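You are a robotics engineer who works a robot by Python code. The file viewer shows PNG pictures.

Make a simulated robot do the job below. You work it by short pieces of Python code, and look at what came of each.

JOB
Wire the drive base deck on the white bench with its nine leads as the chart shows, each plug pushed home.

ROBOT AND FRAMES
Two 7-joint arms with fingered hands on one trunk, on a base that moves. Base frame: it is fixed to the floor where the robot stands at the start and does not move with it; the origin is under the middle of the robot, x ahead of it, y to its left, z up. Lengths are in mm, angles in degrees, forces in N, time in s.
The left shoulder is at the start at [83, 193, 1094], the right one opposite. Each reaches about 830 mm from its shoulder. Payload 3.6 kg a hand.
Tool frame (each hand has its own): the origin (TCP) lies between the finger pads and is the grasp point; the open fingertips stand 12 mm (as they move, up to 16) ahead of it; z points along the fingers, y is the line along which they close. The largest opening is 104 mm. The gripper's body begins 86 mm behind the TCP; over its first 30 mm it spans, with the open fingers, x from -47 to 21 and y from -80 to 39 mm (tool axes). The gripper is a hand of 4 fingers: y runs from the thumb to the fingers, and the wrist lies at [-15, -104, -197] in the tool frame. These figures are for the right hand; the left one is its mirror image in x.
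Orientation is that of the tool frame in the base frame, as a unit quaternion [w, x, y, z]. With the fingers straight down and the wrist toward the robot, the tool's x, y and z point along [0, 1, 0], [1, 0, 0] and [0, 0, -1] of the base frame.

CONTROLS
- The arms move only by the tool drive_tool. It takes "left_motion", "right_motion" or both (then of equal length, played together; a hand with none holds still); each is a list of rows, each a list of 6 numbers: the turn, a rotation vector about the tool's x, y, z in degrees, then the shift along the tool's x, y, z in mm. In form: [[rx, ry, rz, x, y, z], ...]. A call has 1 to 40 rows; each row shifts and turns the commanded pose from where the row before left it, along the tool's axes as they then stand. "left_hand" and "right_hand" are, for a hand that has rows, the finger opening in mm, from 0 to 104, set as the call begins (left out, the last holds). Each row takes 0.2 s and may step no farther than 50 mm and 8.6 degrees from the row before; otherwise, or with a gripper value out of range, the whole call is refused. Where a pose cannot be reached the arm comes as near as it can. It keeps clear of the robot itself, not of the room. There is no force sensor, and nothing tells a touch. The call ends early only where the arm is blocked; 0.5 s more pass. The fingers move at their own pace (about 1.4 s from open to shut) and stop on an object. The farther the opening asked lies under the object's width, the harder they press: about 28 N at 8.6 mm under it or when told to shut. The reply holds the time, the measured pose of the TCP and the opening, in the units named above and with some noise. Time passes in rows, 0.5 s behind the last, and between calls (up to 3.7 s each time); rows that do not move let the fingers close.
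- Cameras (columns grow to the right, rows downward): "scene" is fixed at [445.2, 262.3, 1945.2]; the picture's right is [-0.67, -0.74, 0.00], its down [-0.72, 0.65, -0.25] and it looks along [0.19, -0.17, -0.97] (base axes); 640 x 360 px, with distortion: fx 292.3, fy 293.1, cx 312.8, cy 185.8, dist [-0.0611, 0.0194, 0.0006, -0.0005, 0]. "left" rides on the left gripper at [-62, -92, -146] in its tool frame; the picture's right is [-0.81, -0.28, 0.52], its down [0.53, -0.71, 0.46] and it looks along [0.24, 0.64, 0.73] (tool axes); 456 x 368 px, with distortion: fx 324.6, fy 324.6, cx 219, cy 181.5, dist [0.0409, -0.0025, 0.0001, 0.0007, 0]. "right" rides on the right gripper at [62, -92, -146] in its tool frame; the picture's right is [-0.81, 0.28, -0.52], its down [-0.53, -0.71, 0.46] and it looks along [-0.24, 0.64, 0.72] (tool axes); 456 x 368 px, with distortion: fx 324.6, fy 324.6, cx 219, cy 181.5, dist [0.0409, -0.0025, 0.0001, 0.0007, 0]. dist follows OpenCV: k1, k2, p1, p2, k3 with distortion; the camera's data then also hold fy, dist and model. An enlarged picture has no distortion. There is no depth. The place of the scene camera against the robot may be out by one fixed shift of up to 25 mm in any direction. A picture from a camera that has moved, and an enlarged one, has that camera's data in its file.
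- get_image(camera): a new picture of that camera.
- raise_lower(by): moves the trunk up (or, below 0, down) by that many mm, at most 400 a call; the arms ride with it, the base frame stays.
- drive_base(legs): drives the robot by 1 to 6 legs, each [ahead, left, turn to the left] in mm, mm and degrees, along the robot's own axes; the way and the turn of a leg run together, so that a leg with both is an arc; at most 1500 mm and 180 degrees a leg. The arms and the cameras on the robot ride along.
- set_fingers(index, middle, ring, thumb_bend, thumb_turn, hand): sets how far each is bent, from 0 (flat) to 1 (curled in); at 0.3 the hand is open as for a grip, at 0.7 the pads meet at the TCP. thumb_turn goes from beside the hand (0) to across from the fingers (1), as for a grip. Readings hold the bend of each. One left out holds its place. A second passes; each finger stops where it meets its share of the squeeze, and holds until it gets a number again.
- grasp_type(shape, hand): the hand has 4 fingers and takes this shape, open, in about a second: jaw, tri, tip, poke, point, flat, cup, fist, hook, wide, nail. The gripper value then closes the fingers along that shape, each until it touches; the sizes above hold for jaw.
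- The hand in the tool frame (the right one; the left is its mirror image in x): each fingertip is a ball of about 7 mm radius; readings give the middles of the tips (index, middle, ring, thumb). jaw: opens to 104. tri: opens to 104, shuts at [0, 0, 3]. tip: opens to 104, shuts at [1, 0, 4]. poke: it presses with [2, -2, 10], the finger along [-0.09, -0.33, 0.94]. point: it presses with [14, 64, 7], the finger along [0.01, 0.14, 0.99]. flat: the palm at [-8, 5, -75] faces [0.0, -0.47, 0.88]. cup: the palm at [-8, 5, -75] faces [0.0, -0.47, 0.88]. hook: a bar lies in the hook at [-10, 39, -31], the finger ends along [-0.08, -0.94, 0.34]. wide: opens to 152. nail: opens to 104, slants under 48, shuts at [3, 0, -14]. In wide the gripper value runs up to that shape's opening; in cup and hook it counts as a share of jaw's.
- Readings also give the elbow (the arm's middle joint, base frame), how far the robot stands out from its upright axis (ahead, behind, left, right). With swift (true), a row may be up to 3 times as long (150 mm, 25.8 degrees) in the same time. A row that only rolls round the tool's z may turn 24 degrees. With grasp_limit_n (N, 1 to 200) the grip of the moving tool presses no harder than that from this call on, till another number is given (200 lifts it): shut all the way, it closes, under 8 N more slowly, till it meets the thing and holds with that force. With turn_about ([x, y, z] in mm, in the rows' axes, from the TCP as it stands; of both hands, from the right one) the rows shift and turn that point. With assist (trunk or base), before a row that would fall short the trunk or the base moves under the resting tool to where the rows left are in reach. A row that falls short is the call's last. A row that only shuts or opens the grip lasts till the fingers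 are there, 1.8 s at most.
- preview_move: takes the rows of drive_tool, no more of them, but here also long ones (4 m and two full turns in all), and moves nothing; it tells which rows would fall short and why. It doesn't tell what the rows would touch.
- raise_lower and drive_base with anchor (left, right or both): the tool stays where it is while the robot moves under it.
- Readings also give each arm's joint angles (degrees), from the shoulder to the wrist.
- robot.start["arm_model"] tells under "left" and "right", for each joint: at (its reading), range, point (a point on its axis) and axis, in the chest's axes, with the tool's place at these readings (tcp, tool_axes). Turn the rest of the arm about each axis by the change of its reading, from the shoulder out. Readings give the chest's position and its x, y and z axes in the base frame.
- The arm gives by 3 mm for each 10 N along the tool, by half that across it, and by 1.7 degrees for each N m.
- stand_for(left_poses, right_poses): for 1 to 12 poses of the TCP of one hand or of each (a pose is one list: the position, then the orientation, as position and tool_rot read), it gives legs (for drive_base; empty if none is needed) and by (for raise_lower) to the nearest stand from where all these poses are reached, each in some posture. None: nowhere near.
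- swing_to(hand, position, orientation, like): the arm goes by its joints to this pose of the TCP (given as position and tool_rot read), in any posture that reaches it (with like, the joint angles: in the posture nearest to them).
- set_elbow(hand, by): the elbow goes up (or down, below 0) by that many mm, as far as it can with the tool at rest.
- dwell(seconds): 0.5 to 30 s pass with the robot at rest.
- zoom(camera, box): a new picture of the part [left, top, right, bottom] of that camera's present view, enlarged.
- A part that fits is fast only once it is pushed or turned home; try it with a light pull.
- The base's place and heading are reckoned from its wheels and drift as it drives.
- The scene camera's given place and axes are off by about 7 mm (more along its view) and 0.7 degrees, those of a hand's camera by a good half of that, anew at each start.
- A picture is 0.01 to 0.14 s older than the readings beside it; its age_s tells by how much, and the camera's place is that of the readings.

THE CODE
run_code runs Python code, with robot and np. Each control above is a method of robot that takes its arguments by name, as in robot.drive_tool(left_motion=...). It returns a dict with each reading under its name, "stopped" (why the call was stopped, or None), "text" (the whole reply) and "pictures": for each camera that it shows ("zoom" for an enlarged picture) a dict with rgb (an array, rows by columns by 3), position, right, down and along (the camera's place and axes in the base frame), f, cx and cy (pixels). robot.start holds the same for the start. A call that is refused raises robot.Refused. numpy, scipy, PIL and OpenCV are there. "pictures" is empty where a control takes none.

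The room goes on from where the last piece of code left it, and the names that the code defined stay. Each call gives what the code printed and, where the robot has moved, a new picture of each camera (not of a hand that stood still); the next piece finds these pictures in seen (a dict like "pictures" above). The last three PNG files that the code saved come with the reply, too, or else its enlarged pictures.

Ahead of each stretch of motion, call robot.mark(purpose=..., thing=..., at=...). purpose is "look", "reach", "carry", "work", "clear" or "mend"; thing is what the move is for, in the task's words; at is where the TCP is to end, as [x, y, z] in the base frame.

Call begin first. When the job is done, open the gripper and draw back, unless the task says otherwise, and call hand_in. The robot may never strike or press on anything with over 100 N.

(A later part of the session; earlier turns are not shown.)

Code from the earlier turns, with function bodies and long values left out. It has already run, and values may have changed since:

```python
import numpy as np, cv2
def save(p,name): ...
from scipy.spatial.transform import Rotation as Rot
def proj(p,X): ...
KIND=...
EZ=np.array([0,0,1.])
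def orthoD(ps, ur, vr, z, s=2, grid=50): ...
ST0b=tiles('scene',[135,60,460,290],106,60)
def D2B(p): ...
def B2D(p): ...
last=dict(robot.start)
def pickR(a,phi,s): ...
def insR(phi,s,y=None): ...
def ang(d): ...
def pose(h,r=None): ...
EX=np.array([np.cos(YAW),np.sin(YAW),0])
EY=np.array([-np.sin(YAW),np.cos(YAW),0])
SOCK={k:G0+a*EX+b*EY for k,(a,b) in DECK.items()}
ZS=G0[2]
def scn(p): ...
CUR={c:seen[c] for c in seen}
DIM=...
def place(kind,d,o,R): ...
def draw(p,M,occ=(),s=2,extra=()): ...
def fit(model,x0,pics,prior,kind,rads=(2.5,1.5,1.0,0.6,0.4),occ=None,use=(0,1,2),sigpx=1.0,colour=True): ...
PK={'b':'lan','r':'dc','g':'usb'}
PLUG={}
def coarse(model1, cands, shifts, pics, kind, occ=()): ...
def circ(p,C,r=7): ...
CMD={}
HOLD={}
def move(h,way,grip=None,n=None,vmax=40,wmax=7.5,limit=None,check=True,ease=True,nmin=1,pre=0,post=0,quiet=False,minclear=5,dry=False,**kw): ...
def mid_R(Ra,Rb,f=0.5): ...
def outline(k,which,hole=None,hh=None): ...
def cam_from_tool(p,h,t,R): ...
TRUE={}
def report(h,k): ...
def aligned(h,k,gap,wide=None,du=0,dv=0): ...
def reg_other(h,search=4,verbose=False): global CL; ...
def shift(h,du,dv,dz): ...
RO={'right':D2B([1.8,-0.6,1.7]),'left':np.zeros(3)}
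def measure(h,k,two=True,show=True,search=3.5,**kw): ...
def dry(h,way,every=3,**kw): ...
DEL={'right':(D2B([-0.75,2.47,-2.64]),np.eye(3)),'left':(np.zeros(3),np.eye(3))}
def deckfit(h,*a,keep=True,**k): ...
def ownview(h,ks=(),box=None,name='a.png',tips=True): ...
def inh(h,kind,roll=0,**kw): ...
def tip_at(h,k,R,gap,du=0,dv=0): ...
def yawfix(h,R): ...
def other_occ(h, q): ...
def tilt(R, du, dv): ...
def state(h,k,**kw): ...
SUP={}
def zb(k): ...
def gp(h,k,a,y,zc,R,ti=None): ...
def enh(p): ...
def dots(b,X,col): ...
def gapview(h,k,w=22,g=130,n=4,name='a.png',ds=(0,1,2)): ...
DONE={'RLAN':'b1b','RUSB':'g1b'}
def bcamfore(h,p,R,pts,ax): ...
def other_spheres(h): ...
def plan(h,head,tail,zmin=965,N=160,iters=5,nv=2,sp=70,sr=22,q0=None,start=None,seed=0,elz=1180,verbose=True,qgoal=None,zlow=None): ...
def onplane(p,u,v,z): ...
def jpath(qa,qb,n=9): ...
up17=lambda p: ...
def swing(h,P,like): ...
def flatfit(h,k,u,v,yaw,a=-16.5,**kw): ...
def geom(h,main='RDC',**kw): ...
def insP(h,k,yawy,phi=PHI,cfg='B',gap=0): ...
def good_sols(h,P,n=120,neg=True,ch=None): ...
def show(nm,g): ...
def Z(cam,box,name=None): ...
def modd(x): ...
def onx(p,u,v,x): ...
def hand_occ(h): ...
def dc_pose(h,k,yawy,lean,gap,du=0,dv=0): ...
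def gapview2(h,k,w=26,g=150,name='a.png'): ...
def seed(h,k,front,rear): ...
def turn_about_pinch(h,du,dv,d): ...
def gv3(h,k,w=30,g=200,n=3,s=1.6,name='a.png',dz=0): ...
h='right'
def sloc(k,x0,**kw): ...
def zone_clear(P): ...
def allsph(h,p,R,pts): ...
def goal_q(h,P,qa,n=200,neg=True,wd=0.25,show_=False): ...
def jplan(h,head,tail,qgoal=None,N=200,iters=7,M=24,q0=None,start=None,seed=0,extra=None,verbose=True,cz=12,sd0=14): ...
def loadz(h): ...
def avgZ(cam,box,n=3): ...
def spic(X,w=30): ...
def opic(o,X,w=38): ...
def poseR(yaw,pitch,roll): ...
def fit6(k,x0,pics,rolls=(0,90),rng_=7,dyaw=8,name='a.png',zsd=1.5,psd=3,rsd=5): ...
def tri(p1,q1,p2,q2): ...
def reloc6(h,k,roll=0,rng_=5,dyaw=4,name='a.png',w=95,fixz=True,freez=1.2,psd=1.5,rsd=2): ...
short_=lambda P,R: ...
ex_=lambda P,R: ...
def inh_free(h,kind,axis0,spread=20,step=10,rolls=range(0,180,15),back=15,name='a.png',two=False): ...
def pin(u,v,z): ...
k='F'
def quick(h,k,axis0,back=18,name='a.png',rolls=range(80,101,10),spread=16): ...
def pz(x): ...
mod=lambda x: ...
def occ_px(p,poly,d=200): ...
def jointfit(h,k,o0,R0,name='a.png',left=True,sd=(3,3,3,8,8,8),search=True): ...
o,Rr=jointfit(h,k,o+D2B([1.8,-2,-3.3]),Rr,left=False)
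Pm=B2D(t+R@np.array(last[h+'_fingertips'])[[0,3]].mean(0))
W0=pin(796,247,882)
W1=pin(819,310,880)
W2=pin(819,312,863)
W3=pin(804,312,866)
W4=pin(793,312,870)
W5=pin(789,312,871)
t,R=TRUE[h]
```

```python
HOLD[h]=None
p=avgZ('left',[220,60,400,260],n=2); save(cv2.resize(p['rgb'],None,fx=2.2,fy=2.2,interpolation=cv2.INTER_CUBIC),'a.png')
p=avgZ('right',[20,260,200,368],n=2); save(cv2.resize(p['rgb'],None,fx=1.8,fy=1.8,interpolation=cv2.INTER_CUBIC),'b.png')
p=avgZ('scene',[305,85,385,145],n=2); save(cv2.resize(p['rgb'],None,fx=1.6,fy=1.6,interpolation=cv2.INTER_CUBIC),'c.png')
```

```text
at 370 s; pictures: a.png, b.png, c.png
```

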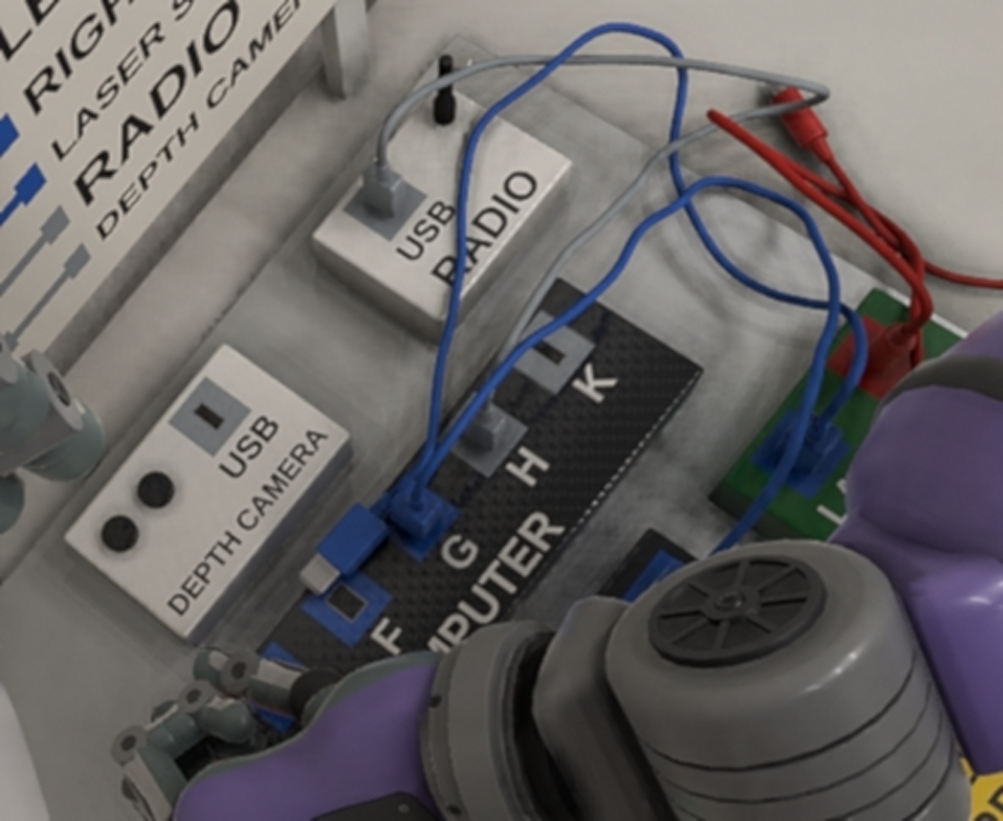

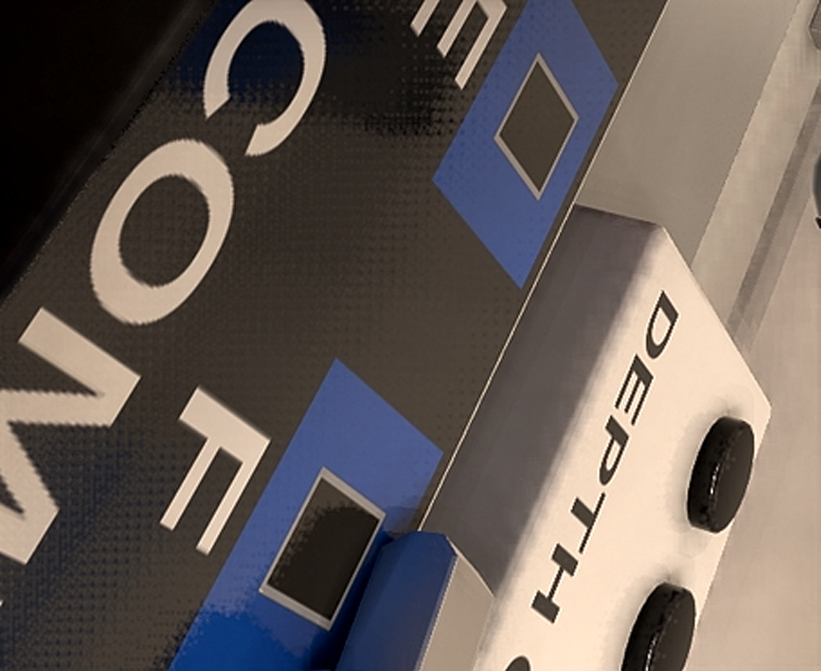

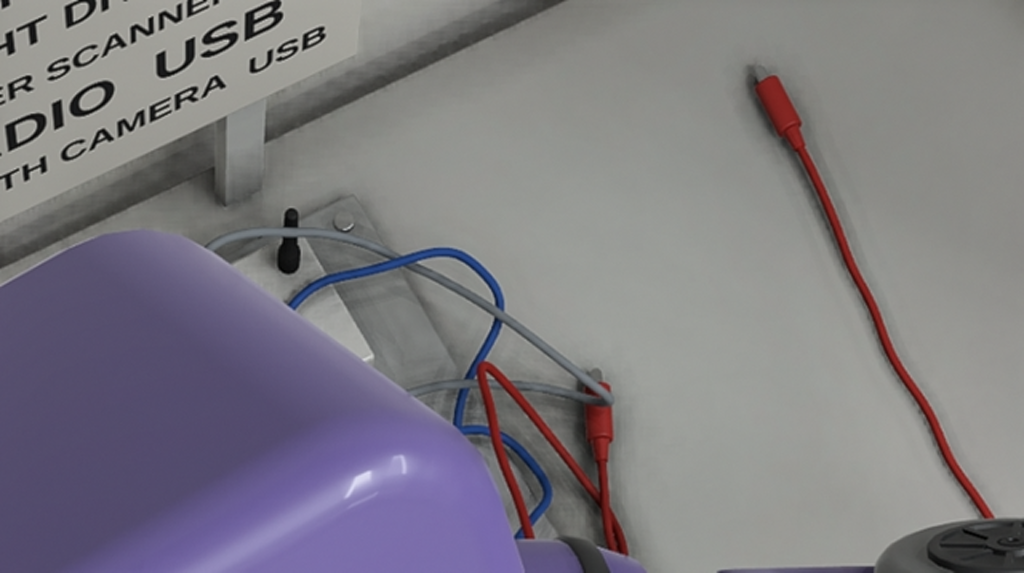

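```python
reg_other(h); t,R=TRUE[h]
X=D2B([785,232,846]); pl=opic('left',X,w=32); pr=cam_from_tool(avgZ(h,[50,300,150,368],2),h,t,R)
SUP['b1a']=ZS
res=fit6('b1a',[784,242,95],[pl],rolls=(0,20,90,160),rng_=8,dyaw=14,psd=10,rsd=12,zsd=2)
save(cv2.resize(pl['rgb'],None,fx=2,fy=2,interpolation=cv2.INTER_CUBIC),'b.png')
```

```text
b1a roll 0 [786.01 238.67 847.43  85.37   8.03  -0.41] score 0.58 0.78
b1a roll 20 [785.34 238.87 848.41  85.79   7.02   8.67] score 0.42 0.59
b1a roll 90 [787.36 238.65 846.2   85.32   5.    93.2 ] score 0.44 0.5
b1a roll 160 [785.93 238.82 848.45  85.55   7.17 159.41] score 0.62 0.75
at 370 s; pictures: a.png, b.png
```

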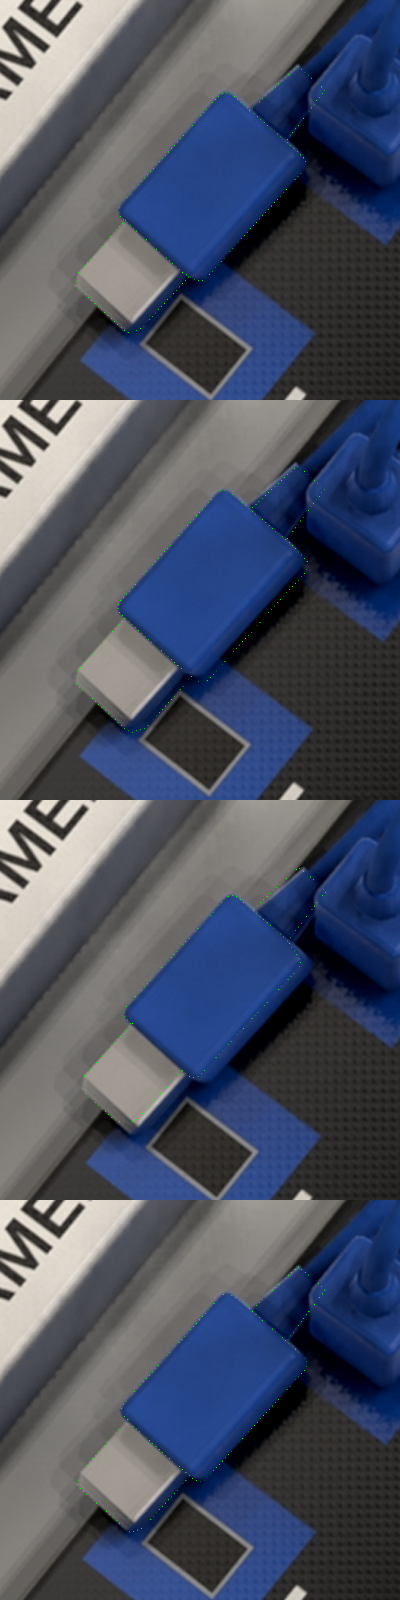

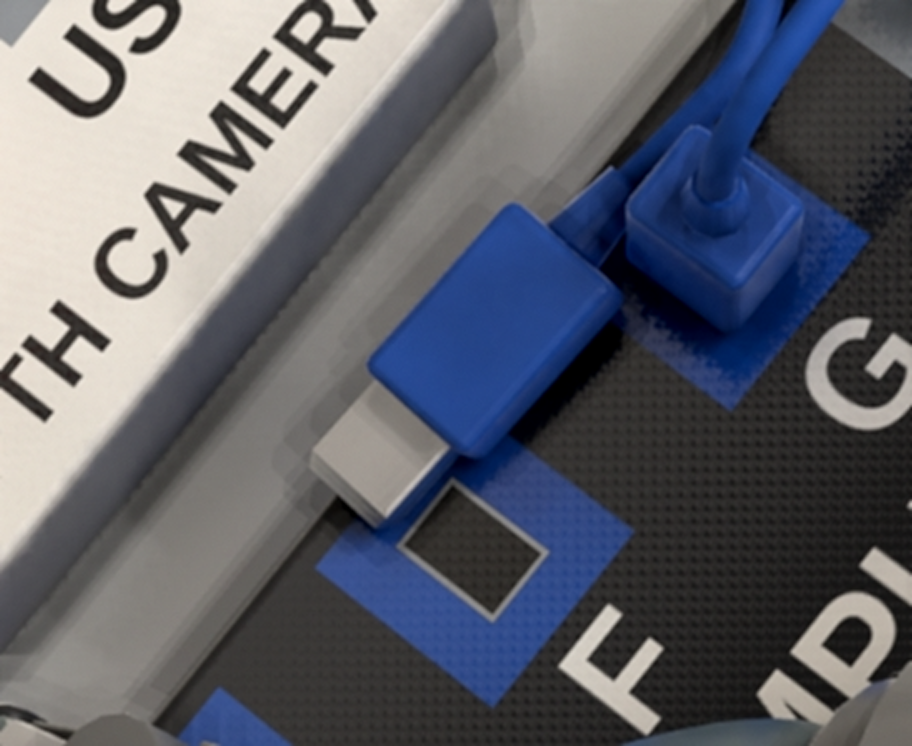

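```python
k='b1a'; PLUG[k]=np.array([786,238.7,847.5,85.4]); DEL[h]=(D2B([1,1,1.2]),DEL[h][1])
Rp=pickR(ang(85.4),86,1); Pg=gp(h,k,-14,0,10,Rp); show('pick',good_sols(h,Pg))
Ph=(Pg[0]+D2B([0,8,20]),Pg[1]); Ph2=(Pg[0]+D2B([0,40,48]),mid_R(CMD[h][1],Pg[1],0.75))
way=[shift(h,2,-5,14),Ph2,Ph]; dry(h,way,every=2)
```

```text
pick [ 24.  14. -21. 116.  -3. -83.  37.] m28 cl53 el[449.  54. 951.]
right rows 16 max err 0.0 min clear 59 (sphere 10) min margin 21 end [ 28.  17. -25. 119.  -1. -88.  42.] elbow [470.  41. 959.]
[790. 309. 887.] [ 45.  40. -61. 119.   5. -46. -20.] 0.0 59 [ 532.  -50. 1028.]
[792. 298. 892.] [ 41.  37. -55. 120.   3. -53. -10.] 0.0 74 [ 519.  -42. 1015.]
[791. 290. 896.] [ 38.  34. -50. 122.   0. -60.  -1.] 0.0 90 [ 508.  -28. 1001.]
[789. 283. 899.] [ 35.  30. -45. 122.  -2. -67.   8.] 0.0 96 [499. -10. 988.]
[787. 276. 900.] [ 33.  26. -41. 123.  -3. -74.  16.] 0.0 92 [492.   8. 977.]
[784. 268. 900.] [ 32.  22. -37. 123.  -3. -81.  24.] 0.0 87 [487.  25. 969.]
[784. 254. 896.] [ 31.  19. -32. 122.  -3. -86.  32.] 0.0 84 [482.  37. 964.]
[784. 236. 878.] [ 29.  18. -27. 119.  -1. -87.  39.] 0.0 80 [472.  41. 960.]
every row is in reach
at 370 s; pictures: scene
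```

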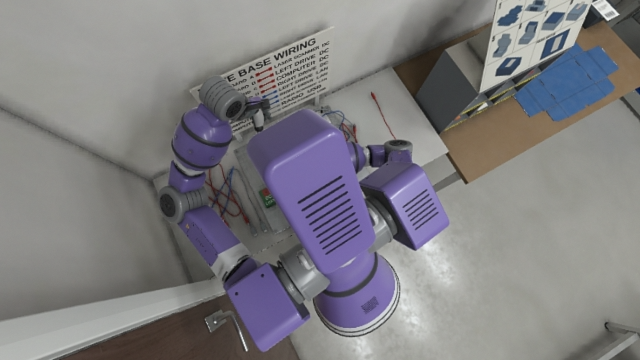

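```python
robot.mark(purpose='mend',thing='blue lead plug that slipped, for COMPUTER F',at=list(map(float,Pg[0])))
r=move(h,way,grip=25,limit=200)
t,R=pose(h); deckfit(h,main='E',init=(t+RO[h],R),show=None,search=3); t,R=TRUE[h]
def plugfit(h,k,x0,pics,name='a.png',sd=(2,2,2,4,6,10)):
    kind=PK[k[0]]; d=DIM[kind]; mod=lambda x:[place(kind,d,D2B(x[:3]),poseR(*x[3:]))]
    x,inf=fit(mod,np.array(x0,float),pics,lambda x:(x-x0)/np.array(sd),kind,rads=(1.5,1.0,.7,.5,.35))
    t,R=TRUE[h]; tp=np.array(last[h+'_fingertips'])[[0,3]]@R.T+t
    print(k,x,inf['inl'],'tips in plug axes',((tp-D2B(x[:3]))@poseR(*x[3:])).ravel())
    save(np.hstack([cv2.resize(draw(p,mod(x),extra=[(circ(p,q),(255,255,0)) for q in tp]),(684,552)) for p in pics]),name); return x
def hpic(h,X,w=48):
    t,R=TRUE[h]; ref=cam_from_tool(CUR[h],h,t,R); u,v=proj(ref,X); p=cam_from_tool(Z(h,[u-w,v-w*.8,u+w,v+w*.8]),h,t,R); p['occ']=[V@R.T+t for V in hand_occ(h)]; return p
xb=plugfit(h,k,np.array([786,238.7,847.5,85.4,8,-8]),[hpic(h,D2B([785,232,848])),pl])
```

```text
right rows 16 max err 0.0 min clear 59 (sphere 10) min margin 21 end [ 28.  17. -25. 119.  -1. -88.  42.] elbow [470.  41. 959.]
t=373.8 stopped=None | right uvz=[783.51 231.35 872.3 ] w=22.6 tips=[[-0.1, 18.8, 3.1], [0.2, -19.9, 3.5]] q=[27, 15, -23, 118, -2, -88, 39] elbow=[464.  51. 952.]
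  read-cmd [-0.3   0.41  0.08] ang 0.16
deck: true-cmd [ 1.2  -0.22  0.52] true-read [ 1.5  -0.63  0.45] rot [-0.02  0.25  0.24] [] sd [0.02 0.01 0.05] CDC:16/35,20/24 E:24/48,32/32 F:22/46,32/32 H:22/29,1/16 K:20/32,28/32 DUSB:23/48,28/32
b1a [786.11 238.71 846.99  85.39   8.46  -0.87] 0.77 tips in plug axes [-10.98 -18.64  20.87 -11.01  20.06  21.31]
at 374 s; pictures: scene, right, a.png
```

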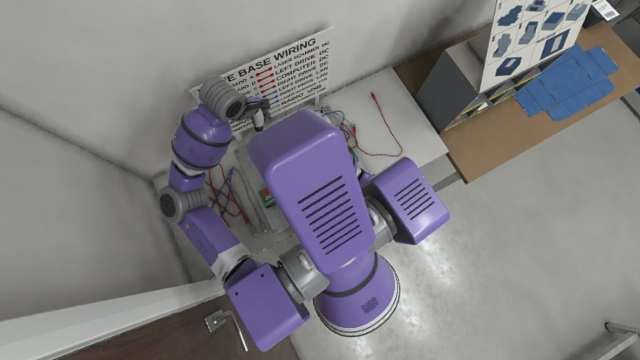

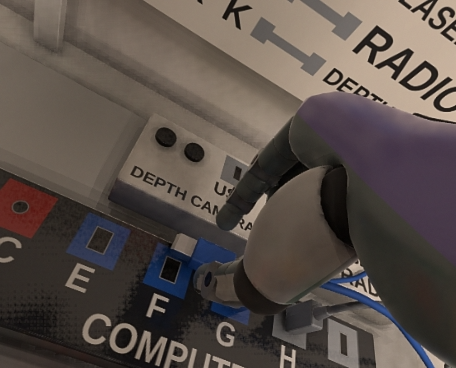

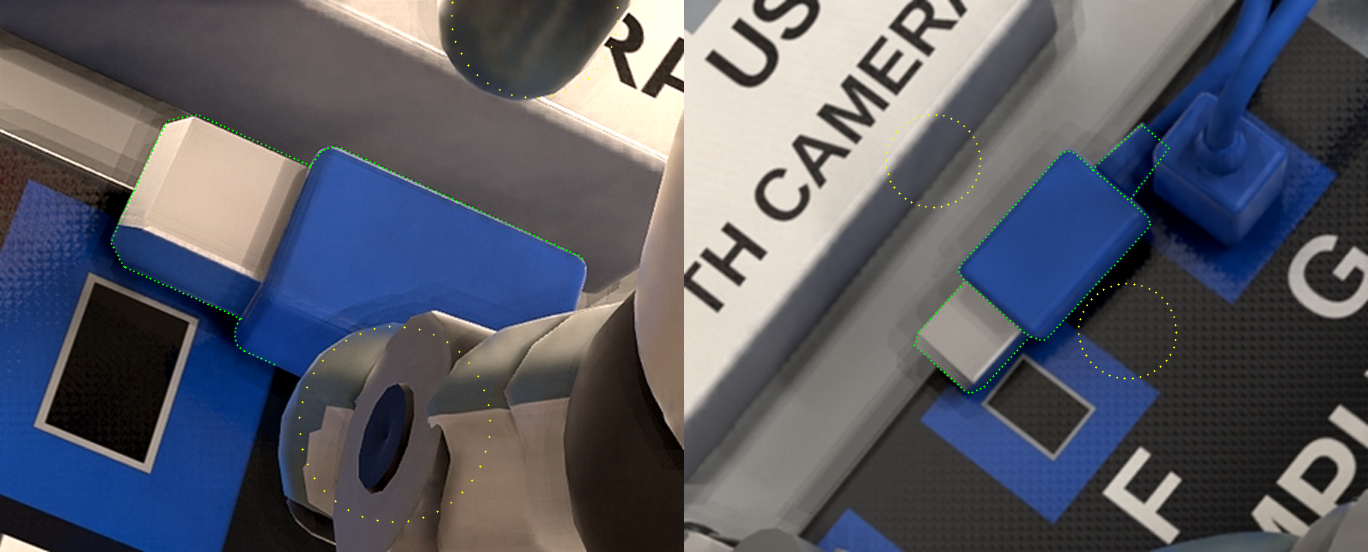

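```python
d=B2D(poseR(*xb[3:])@np.array([-3.0,-0.7,-20.4])); print(d)
r=move(h,[shift(h,d[0],d[1]+1,-8),shift(h,*d)],n=4)
t,R=pose(h); deckfit(h,main='E',init=(t+RO[h],R),show=None,search=3)
xb=plugfit(h,k,xb,[hpic(h,D2B([785,232,848]))],sd=(.5,.5,.5,2,2,3))
```

```text
[  0.53  -6.03 -19.72]
right rows 4 max err 0.0 min clear 53 (sphere 9) min margin 26 end [ 26.  17. -24. 116.  -1. -84.  41.] elbow [459.  39. 957.]
t=374.9 stopped=None | right uvz=[785.66 224.16 853.3 ] w=22.6 tips=[[-0.1, 18.8, 3.1], [0.2, -19.9, 3.5]] q=[25, 16, -23, 116, -2, -84, 39] elbow=[456.  47. 954.]
  read-cmd [ 1.32 -0.75  0.8 ] ang 0.30
deck: true-cmd [ 1.66 -0.59  1.54] true-read [0.34 0.16 0.74] rot [-0.01  0.22  0.13] [] sd [0.03 0.01 0.06] CDC:11/26,13/18 E:24/48,32/32 F:16/48,32/32 H:19/27,0/15 DUSB:33/48,28/32
b1a [786.19 238.7  846.61  84.22   9.94  -3.82] 0.86 tips in plug axes [-14.15 -20.11   0.49 -14.98  18.52   2.73]
at 375 s; pictures: scene, right, a.png
```

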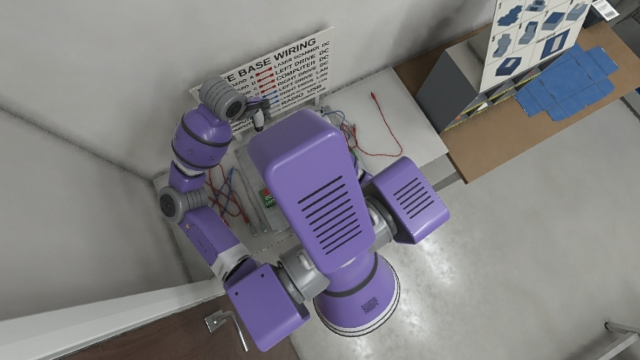

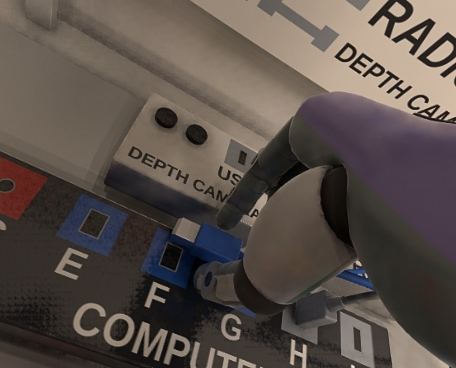

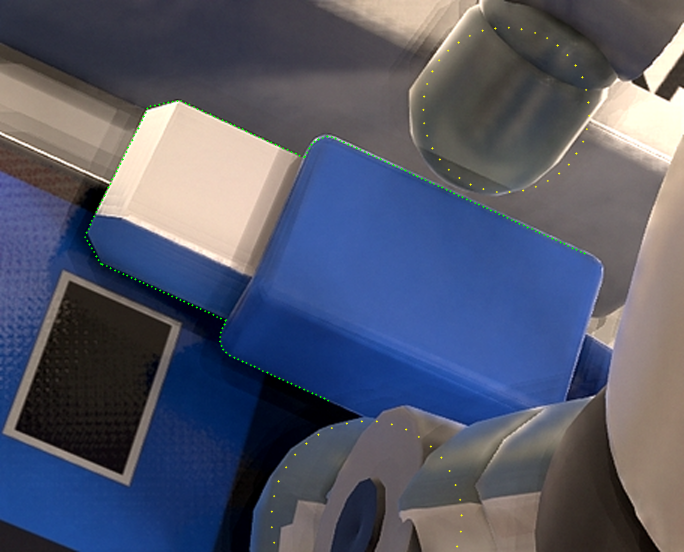

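```python
r=move(h,[shift(h,-1.2,0.3,-1.2)],n=1,grip=6,limit=10,post=4)
r=move(h,[shift(h,0,10,5)],n=2)
inh(h,'lan',phi=77,back=14.5,rots=[(a,b,c) for a in(-8,0,8) for b in(-8,-4,0,4,8) for c in(-6,0,6)])
```

```text
right rows 1 max err 0.0 min clear 52 (sphere 9) min margin 28 end [ 25.  16. -23. 116.  -2. -83.  40.] elbow [454.  46. 954.]
t=376.5 stopped=None | right uvz=[784.38 223.52 851.9 ] w=9.4 tips=[[1.8, 11.7, 3.3], [0.1, -12.9, 2.9]] q=[25, 16, -23, 116, -2, -83, 39] elbow=[454.  46. 952.]
  read-cmd [ 1.24 -1.69  0.6 ] ang 0.30
right rows 2 max err 0.0 min clear 55 (sphere 9) min margin 28 end [ 26.  15. -25. 116.  -3. -85.  41.] elbow [459.  51. 954.]
t=377.3 stopped=None | right uvz=[783.3  234.19 857.  ] w=9.4 tips=[[1.8, 11.7, 3.3], [0.1, -12.9, 2.9]] q=[26, 14, -24, 116, -4, -85, 39] elbow=[458.  55. 952.]
  read-cmd [ 0.16 -1.03  0.7 ] ang 0.16
inhand x [-0.93  0.06  2.04  3.21 -3.49 -0.84] inl 0.99 tip [25.88 -0.94 12.66] centre-mid [0.05 2.09] back 13.7
  tips in plug axes [-13.    12.13  -2.81 -14.39 -12.45  -1.36]
at 377 s; pictures: scene, right, a.png
```

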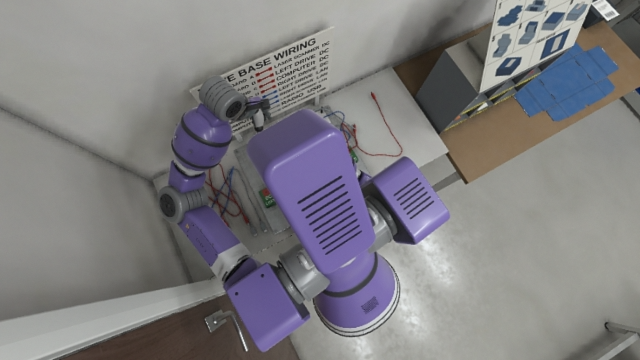

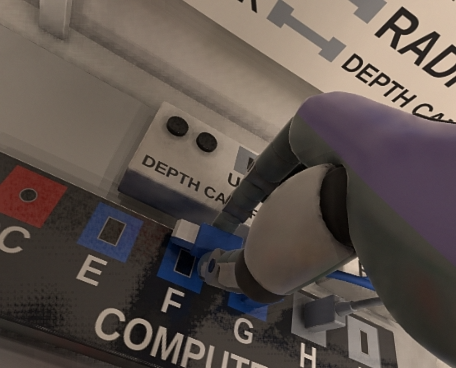

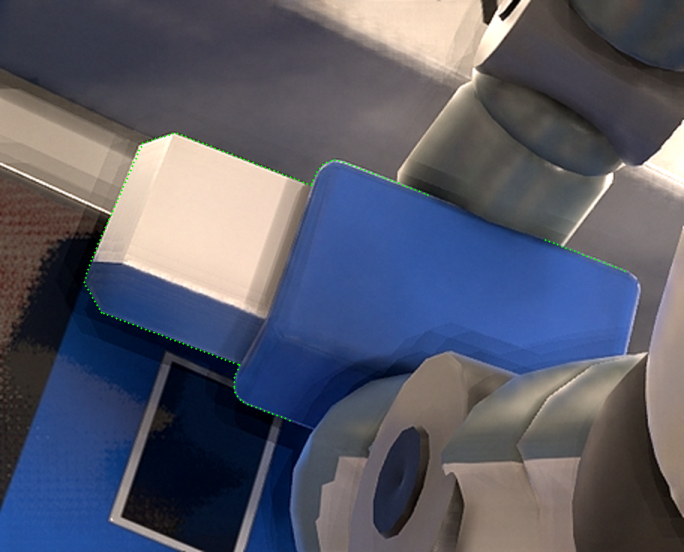

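```python
k='F'; H=HOLD[h]
Rt=insR(53,1); a=B2D(Rt@H['R'][:,0]); print(a); Rt=tilt(Rt,-np.degrees(a[0]),0); Rt=yawfix(h,Rt); print(B2D(Rt@H['R'][:,0]),B2D(Rt@H['R'][:,1]))
Pv=tip_at(h,k,Rt,8); Pm=(Pv[0]+D2B([4,4,-2]),mid_R(CMD[h][1],Pv[1],0.5))
robot.mark(purpose='carry',thing='blue lead plug to COMPUTER F',at=list(map(float,Pv[0])))
r=move(h,[Pm,Pv])
t,R=pose(h); deckfit(h,main=k,init=(t+RO[h],R),show=None,search=3)
inh(h,'lan',phi=77,back=14,rots=[(a,b,c) for a in(-6,3,10) for b in(-8,-4,0,4,8,12) for c in(-6,0,6)]); report(h,k)
```

```text
[-0.01  0.35 -0.94]
[-0.02  0.35 -0.94] [ 1.    0.   -0.02]
right rows 9 max err 0.0 min clear 52 (sphere 10) min margin 11 end [  33.   -4.  -42.   92.  -57. -101.   14.] elbow [475. 167. 957.]
t=379.5 stopped=None | right uvz=[772.57 240.63 875.8 ] w=9.4 tips=[[1.8, 11.7, 3.3], [0.1, -12.9, 2.9]] q=[44, 5, -58, 92, -40, -113, 24] elbow=[535. 126. 976.]
  read-cmd [ 0.39 -0.91  1.97] ang 0.18
deck: true-cmd [ 2.36 -1.09  3.03] true-read [ 1.97 -0.18  1.05] rot [0.11 0.21 0.04] [] sd [0.03 0.04 0.02] CDC:36/48,23/24 E:48/48,32/32 F:48/48,32/32 G:34/46,2/32 H:24/48,5/32 K:33/48,29/32 DUSB:48/48,32/32
  TIP rel F [ 0.7  -0.48  9.49] front z 21.59 tilt u,v -0.9 20.1 yaw -0.3
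inhand x [-0.22 -0.35  1.51 -3.73 -1.97 -0.76] inl 0.8 tip [26.41 -1.3  11.47] centre-mid [-0.35  1.51] back 13.8
  tips in plug axes [-13.13  12.73  -0.71 -14.55 -11.84  -2.27]
  TIP rel F [0.28 0.77 9.78] front z 21.76 tilt u,v -0.9 21.5 yaw 6.1
at 380 s; pictures: scene, right, a.png
```

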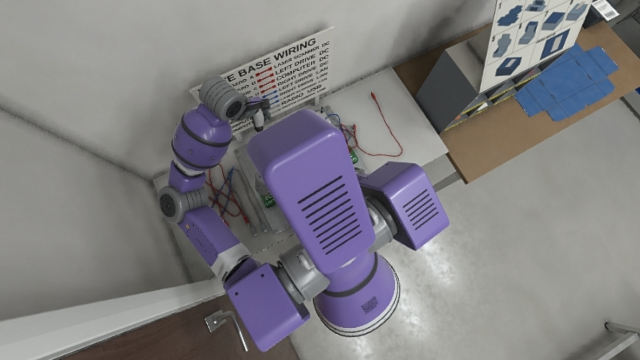

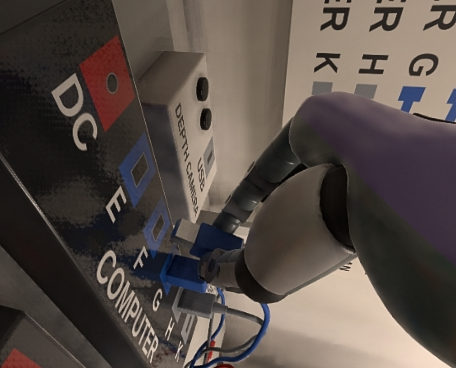

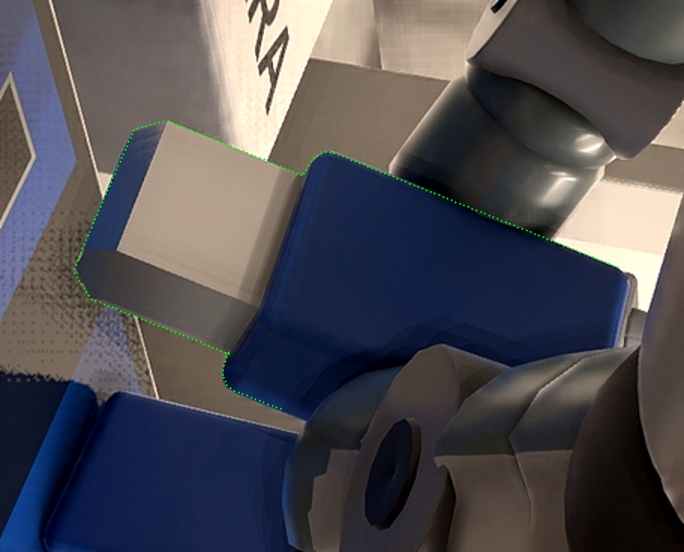

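```python
e=measure(h,k,two=True)
```

```text
deck: true-cmd [ 2.36 -1.09  3.03] true-read [ 1.97 -0.18  1.05] rot [0.11 0.21 0.04] [] sd [0.03 0.04 0.02] CDC:36/48,23/24 E:48/48,32/32 F:48/48,32/32 G:35/47,2/32 H:24/48,3/32 K:32/48,29/32 DUSB:48/48,32/32
  TIP rel F [0.28 0.77 9.78] front z 21.76 tilt u,v -0.9 21.5 yaw 6.1
few sockets for the other camera ['DUSB']
inhand x [-1.24  0.08  2.17 -3.    0.36 -2.17] inl 0.67 tip [26.48 -1.57 11.03] centre-mid [0.04 2.16] back 13.7
  TIP rel F [-0.01  1.15  9.98] front z 21.75 tilt u,v -2.4 23.6 yaw 6.0
at 380 s; pictures: a.png
```

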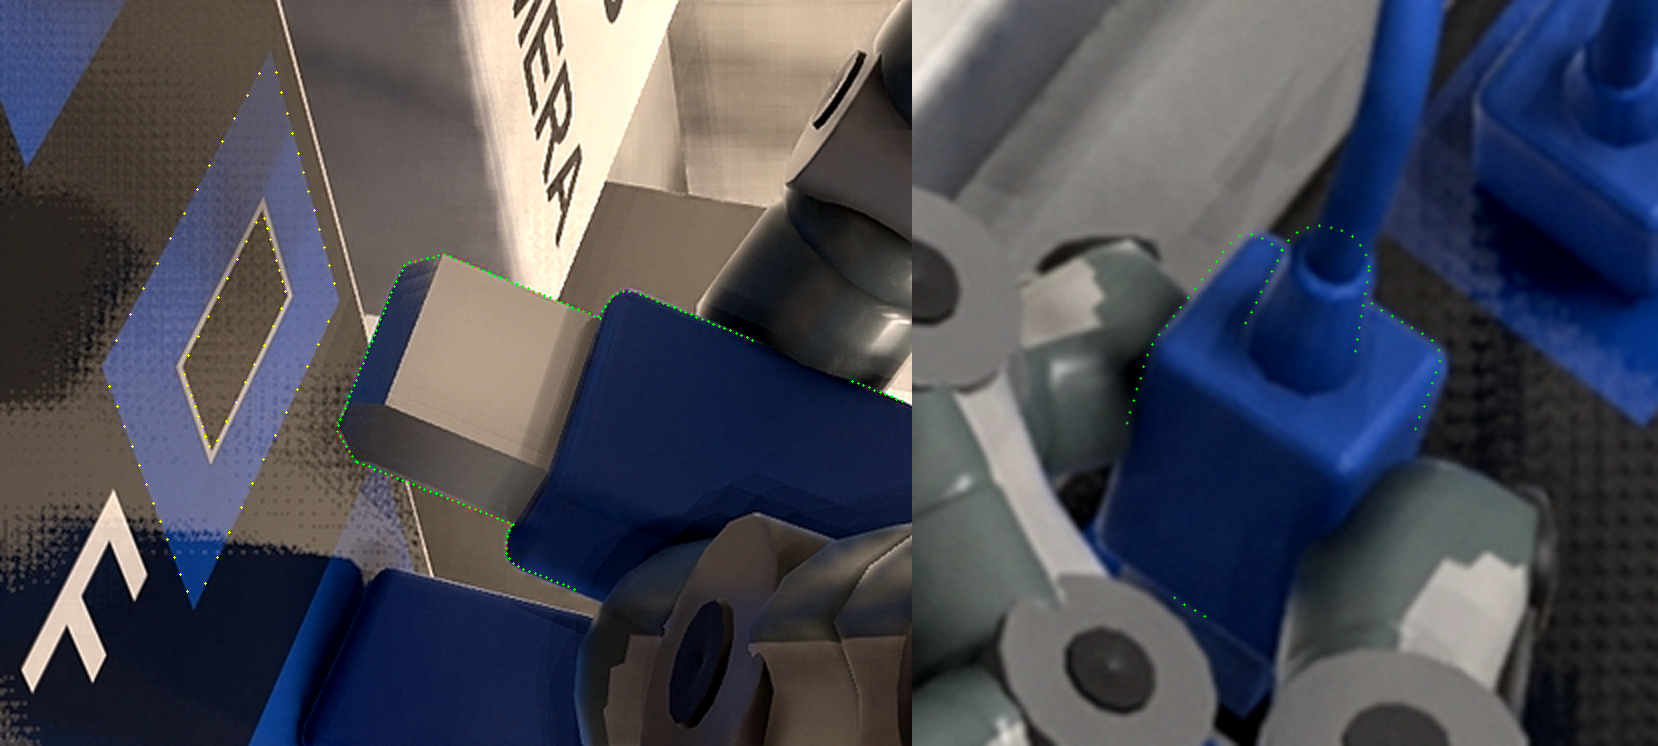

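```python
robot.mark(purpose='work',thing='blue lead plug into COMPUTER F',at=list(map(float,aligned(h,k,-12.9)[0])))
Rt=Rot.from_euler('z',-4.5,degrees=True).as_matrix()@tilt(TRUE[h][1],1.0,-2)
r=move(h,[tip_at(h,k,Rt,1.5,0,0.6)],n=3)
e=measure(h,k,two=True)
```

```text
right rows 3 max err 0.0 min clear 36 (sphere 10) min margin 10 end [  33.   -8.  -40.   86.  -62. -101.   17.] elbow [475. 185. 961.]
t=380.6 stopped=None | right uvz=[771.76 241.35 866.8 ] w=9.4 tips=[[1.8, 11.7, 3.3], [0.1, -12.9, 2.9]] q=[45, 2, -57, 86, -42, -114, 28] elbow=[534. 141. 977.]
  read-cmd [ 0.55 -0.55  1.2 ] ang 0.18
deck: true-cmd [ 1.34 -0.92  2.36] true-read [ 0.78 -0.36  1.15] rot [-0.02  0.25  0.02] [] sd [0.03 0.06 0.03] CDC:44/48,23/24 E:48/48,32/32 F:40/40,18/21 G:25/34,3/32 H:23/36,5/32 K:30/48,24/32 DUSB:48/48,32/32
  TIP rel F [-0.99  0.84  0.84] front z 12.78 tilt u,v 0.3 21.9 yaw 1.3
few sockets for the other camera ['DUSB']
inhand x [-1.21 -0.01  2.41  0.85  1.22 -1.75] inl 0.75 tip [26.55 -1.46 10.87] centre-mid [-0.05  2.38] back 13.7
  TIP rel F [-0.87  1.01  0.88] front z 12.75 tilt u,v 0.7 22.7 yaw -2.4
at 381 s; pictures: scene, right, a.png
```

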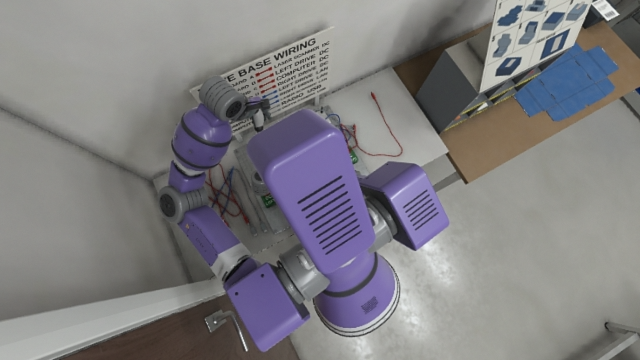

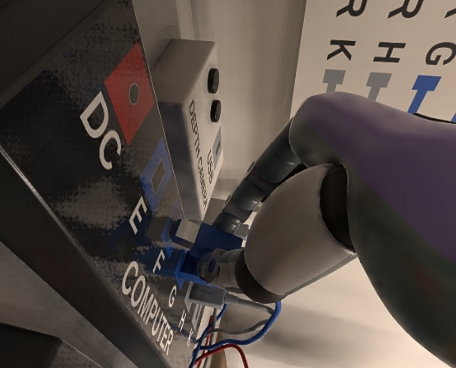

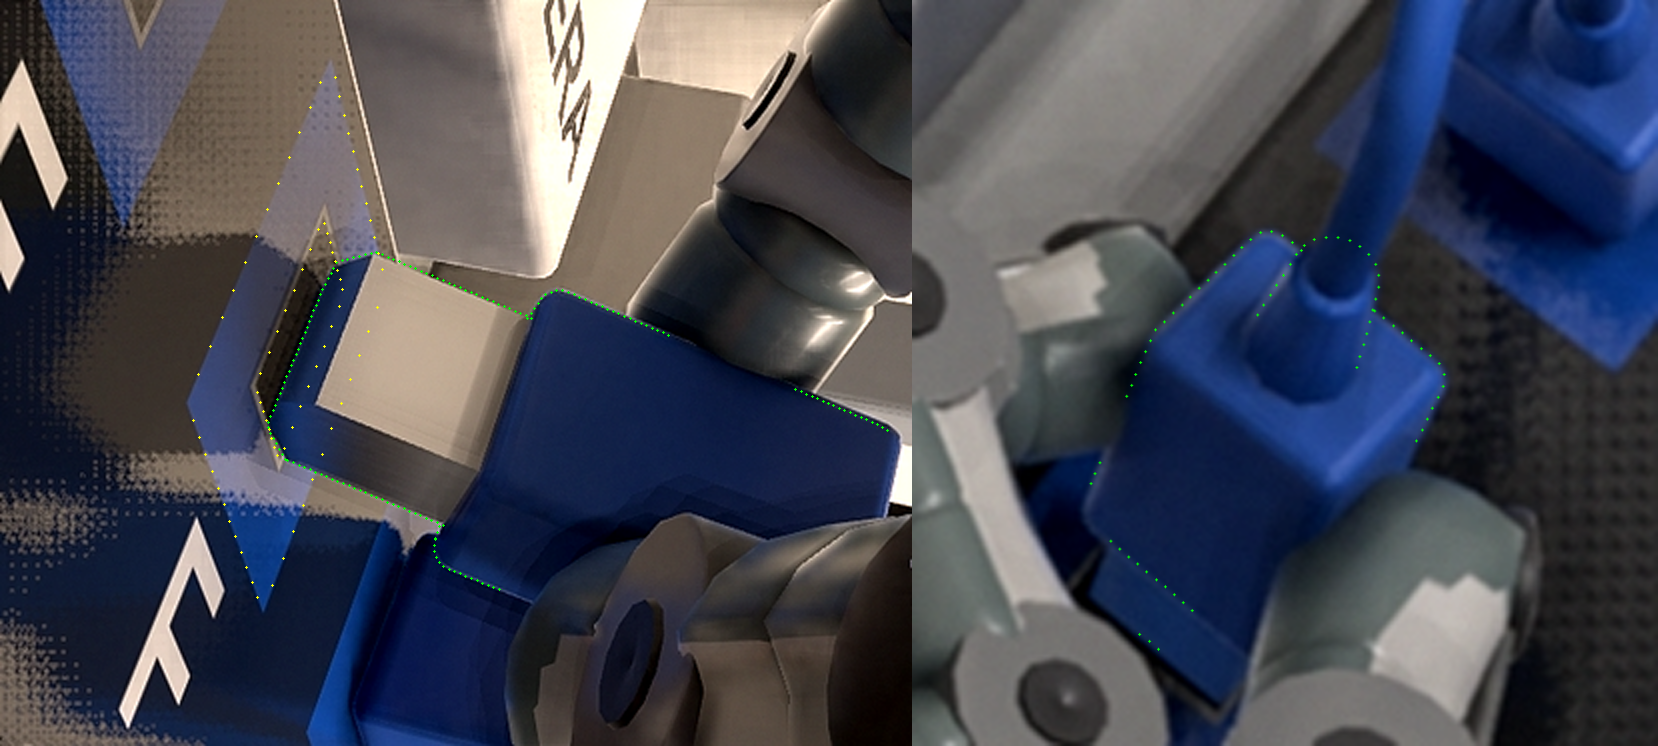

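```python
A=shift(h,0.8,0.3,-4.5); B=turn_about_pinch(h,0,1.5,[0.8,5,-5.5]); C=turn_about_pinch(h,0,3,[0.8,10,-7])
r=move(h,[A,B,C],n=6,vmax=3)
print(loadz(h)); state(h,k,depths=(2,10),tr=12,yr=6)
```

```text
right rows 6 max err 0.0 min clear 32 (sphere 10) min margin 12 end [ 33.  -9. -39.  85. -61. -99.  19.] elbow [472. 192. 962.]
t=382.1 stopped=None | right uvz=[772.92 251.35 858.9 ] w=9.3 tips=[[1.3, 13.8, 3.6], [-2.1, -12.8, 2.5]] q=[44, 1, -56, 84, -42, -112, 30] elbow=[530. 151. 977.]
  read-cmd [ 0.91 -0.41  0.2 ] ang 0.66
[-0.89 -0.92  0.51]
deck: true-cmd [ 2.1  -1.07  2.11] true-read [ 1.19 -0.65  1.9 ] rot [0.07 0.12 0.09] [] sd [0.03 0.07 0.03] CDC:47/48,23/24 E:48/48,32/32 F:29/30,9/12 G:23/28,2/18 H:23/32,2/32 K:30/48,23/32 DUSB:48/48,32/32
  TIP rel F [ 0.88 11.94 -5.96] front z 5.67 tilt u,v 1.1 25.0 yaw -2.5
few sockets for the other camera ['DUSB']
in F: off -0.1 0.1 depth 6.18 (of 12.9) tilt -2.1 0.6 yaw 0.9 inl 0.68 tips in plug axes [-12.76  14.24  -1.57 -14.23 -12.55  -1.98]
at 382 s; pictures: scene, right, a.png
```

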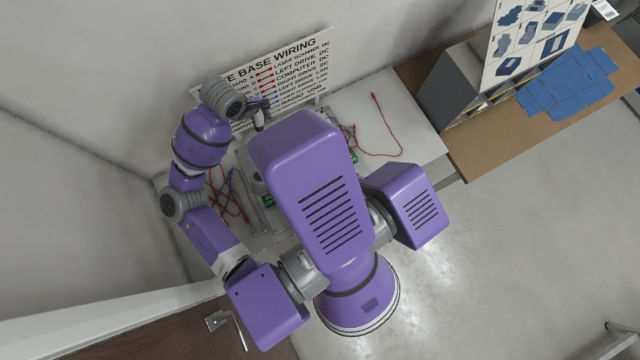

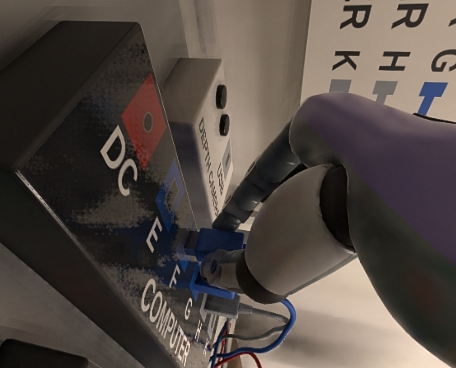

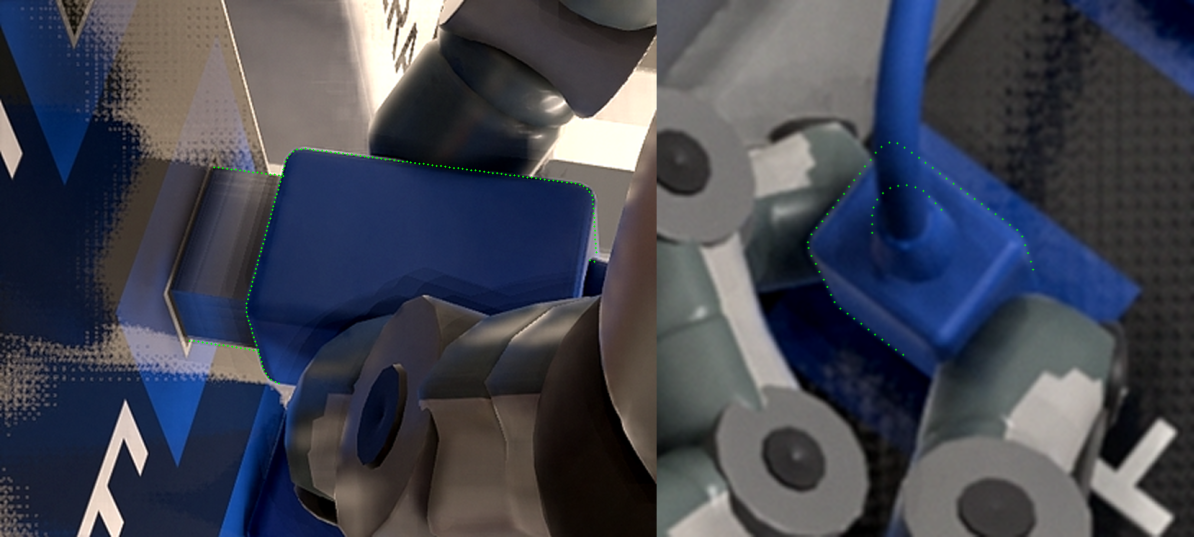

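```python
r=move(h,[shift(h,-1.2,-0.3,-3),shift(h,-2.8,-1.4,-12)],n=4,vmax=4,limit=200,pre=2)
print(loadz(h)); state(h,k,depths=(7,13.5),tr=9,yr=6)
```

```text
right rows 4 max err 0.0 min clear 26 (sphere 10) min margin 10 end [  33.   -8.  -41.   84.  -59. -100.   22.] elbow [474. 185. 960.]
t=383.8 stopped=None | right uvz=[771.15 251.   850.8 ] w=7.3 tips=[[0.4, 13.1, 5.2], [-0.6, -11.3, 3.6]] q=[44, 1, -56, 83, -42, -111, 31] elbow=[528. 149. 975.]
  read-cmd [1.94 0.64 4.1 ] ang 0.60
[-1.18 -1.44 -3.13]
deck: true-cmd [3.36 0.71 5.48] true-read [1.42 0.07 1.37] rot [-0.08  0.13  0.03] [] sd [0.04 0.08 0.03] CDC:48/48,24/24 E:48/48,32/32 F:21/25 H:23/31,5/29 K:30/48,23/32 DUSB:48/48,32/32
  TIP rel F [ -1.72   0.54 -14.82] front z -1.91 tilt u,v -1.9 0.7 yaw 1.0
few sockets for the other camera ['SDC', 'DUSB']
in F: off -0.1 -0.1 depth 13.09 (of 12.9) tilt -0.4 0.4 yaw -0.5 inl 0.79 tips in plug axes [-10.35  12.58  -0.5  -11.03 -11.84  -1.99]
at 384 s; pictures: scene, right, a.png
```

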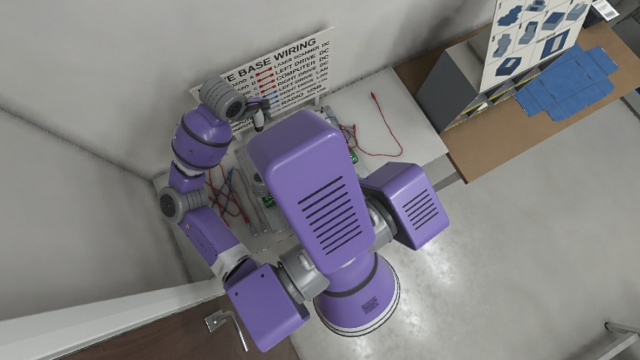

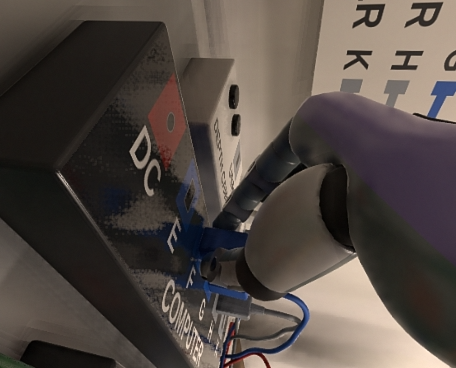

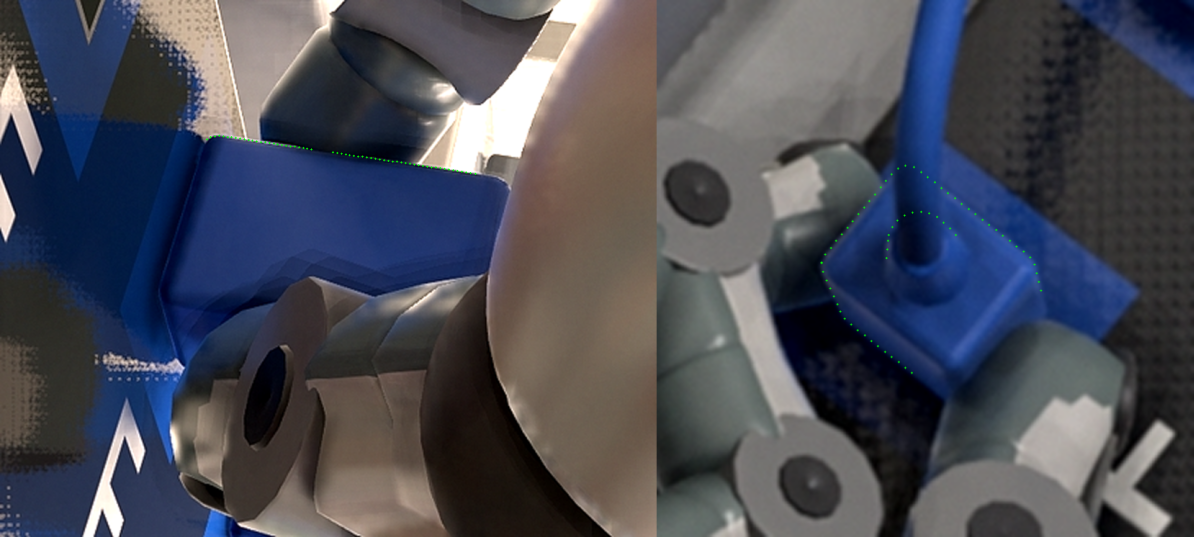

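```python
r=move(h,[shift(h,1.2,1.2,8.5)],n=3)
print(loadz(h)); gv3(h,k,w=26,g=130,s=1.8,dz=4)
```

```text
right rows 3 max err 0.0 min clear 29 (sphere 10) min margin 10 end [  34.   -7.  -42.   85.  -58. -101.   21.] elbow [479. 184. 962.]
t=384.9 stopped=None | right uvz=[771.89 250.16 854.4 ] w=7.0 tips=[[0.5, 11.5, 4.8], [1.4, -13.1, 3.5]] q=[44, 1, -56, 84, -42, -112, 30] elbow=[529. 147. 977.]
  read-cmd [ 1.47 -1.41 -0.8 ] ang 0.39
[-0.84  0.93  1.44]
at 385 s; pictures: scene, right, a.png
```

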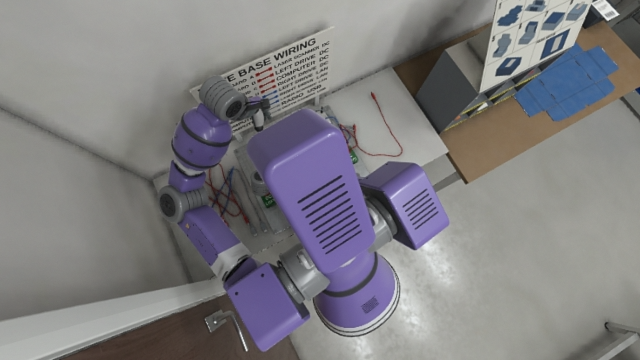

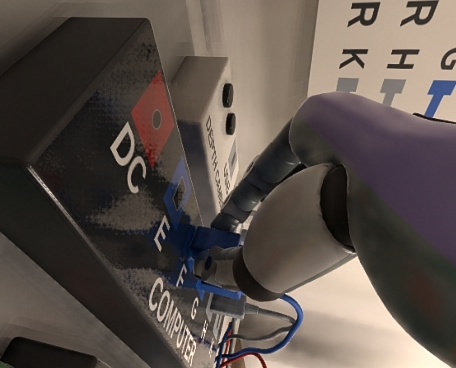

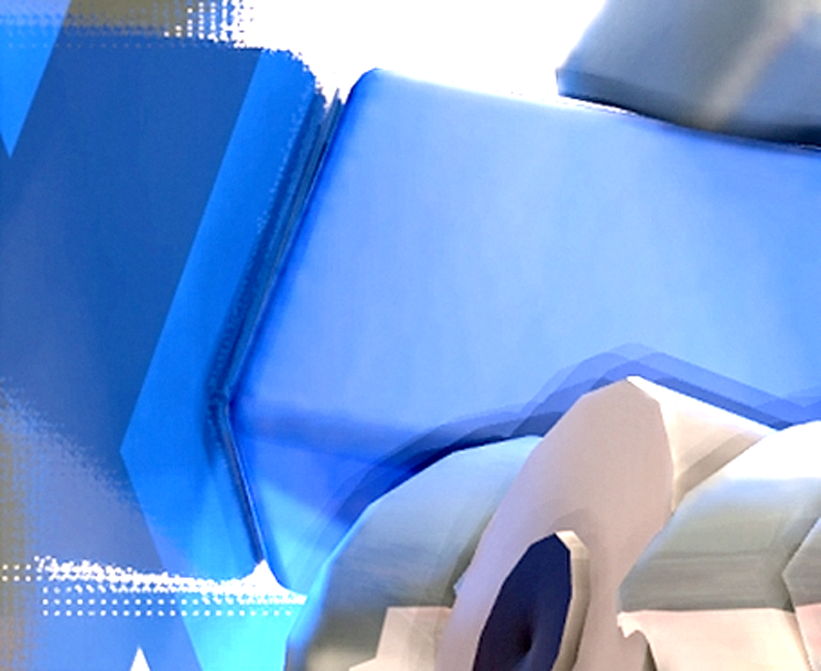

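```python
r=move(h,[shift(h,0.5,-0.5,-5)],n=2,quiet=True)
robot.mark(purpose='clear',thing='blue lead plug in COMPUTER F',at=list(map(float,shift(h,0,30,60)[0])))
r=move(h,[shift(h,0,0,2)],grip=27,n=3); HOLD[h]=None; DONE['F']='b1a'
gv3(h,k,w=30,g=130,s=1.6,dz=4,name='c.png')
save(cv2.resize(avgZ('left',[0,0,456,368],2)['rgb'],None,fx=2.4,fy=2.4,interpolation=cv2.INTER_CUBIC),'a.png')
save(orthoD([scn(p) for p in ST0b],(490,965),(430,800),803,2.4),'b.png')
```

```text
right rows 2 max err 0.0 min clear 30 (sphere 10) min margin 10 end [  35.   -6.  -43.   84.  -57. -102.   22.] elbow [484. 179. 962.]
t=385.8 stopped=None
  read-cmd [ 1.67 -0.01  2.1 ] ang 0.30
right rows 3 max err 0.0 min clear 31 (sphere 10) min margin 10 end [  34.   -7.  -42.   84.  -58. -101.   21.] elbow [479. 183. 962.]
t=387.8 stopped=None | right uvz=[772.36 248.32 854.  ] w=28.7 tips=[[-0.2, 20.8, 3.5], [-0.7, -22.8, 2.9]] q=[44, 1, -56, 84, -42, -112, 30] elbow=[529. 150. 974.]
  read-cmd [ 1.45 -2.75  1.8 ] ang 0.33
at 388 s; pictures: scene, right, c.png, a.png, b.png
```

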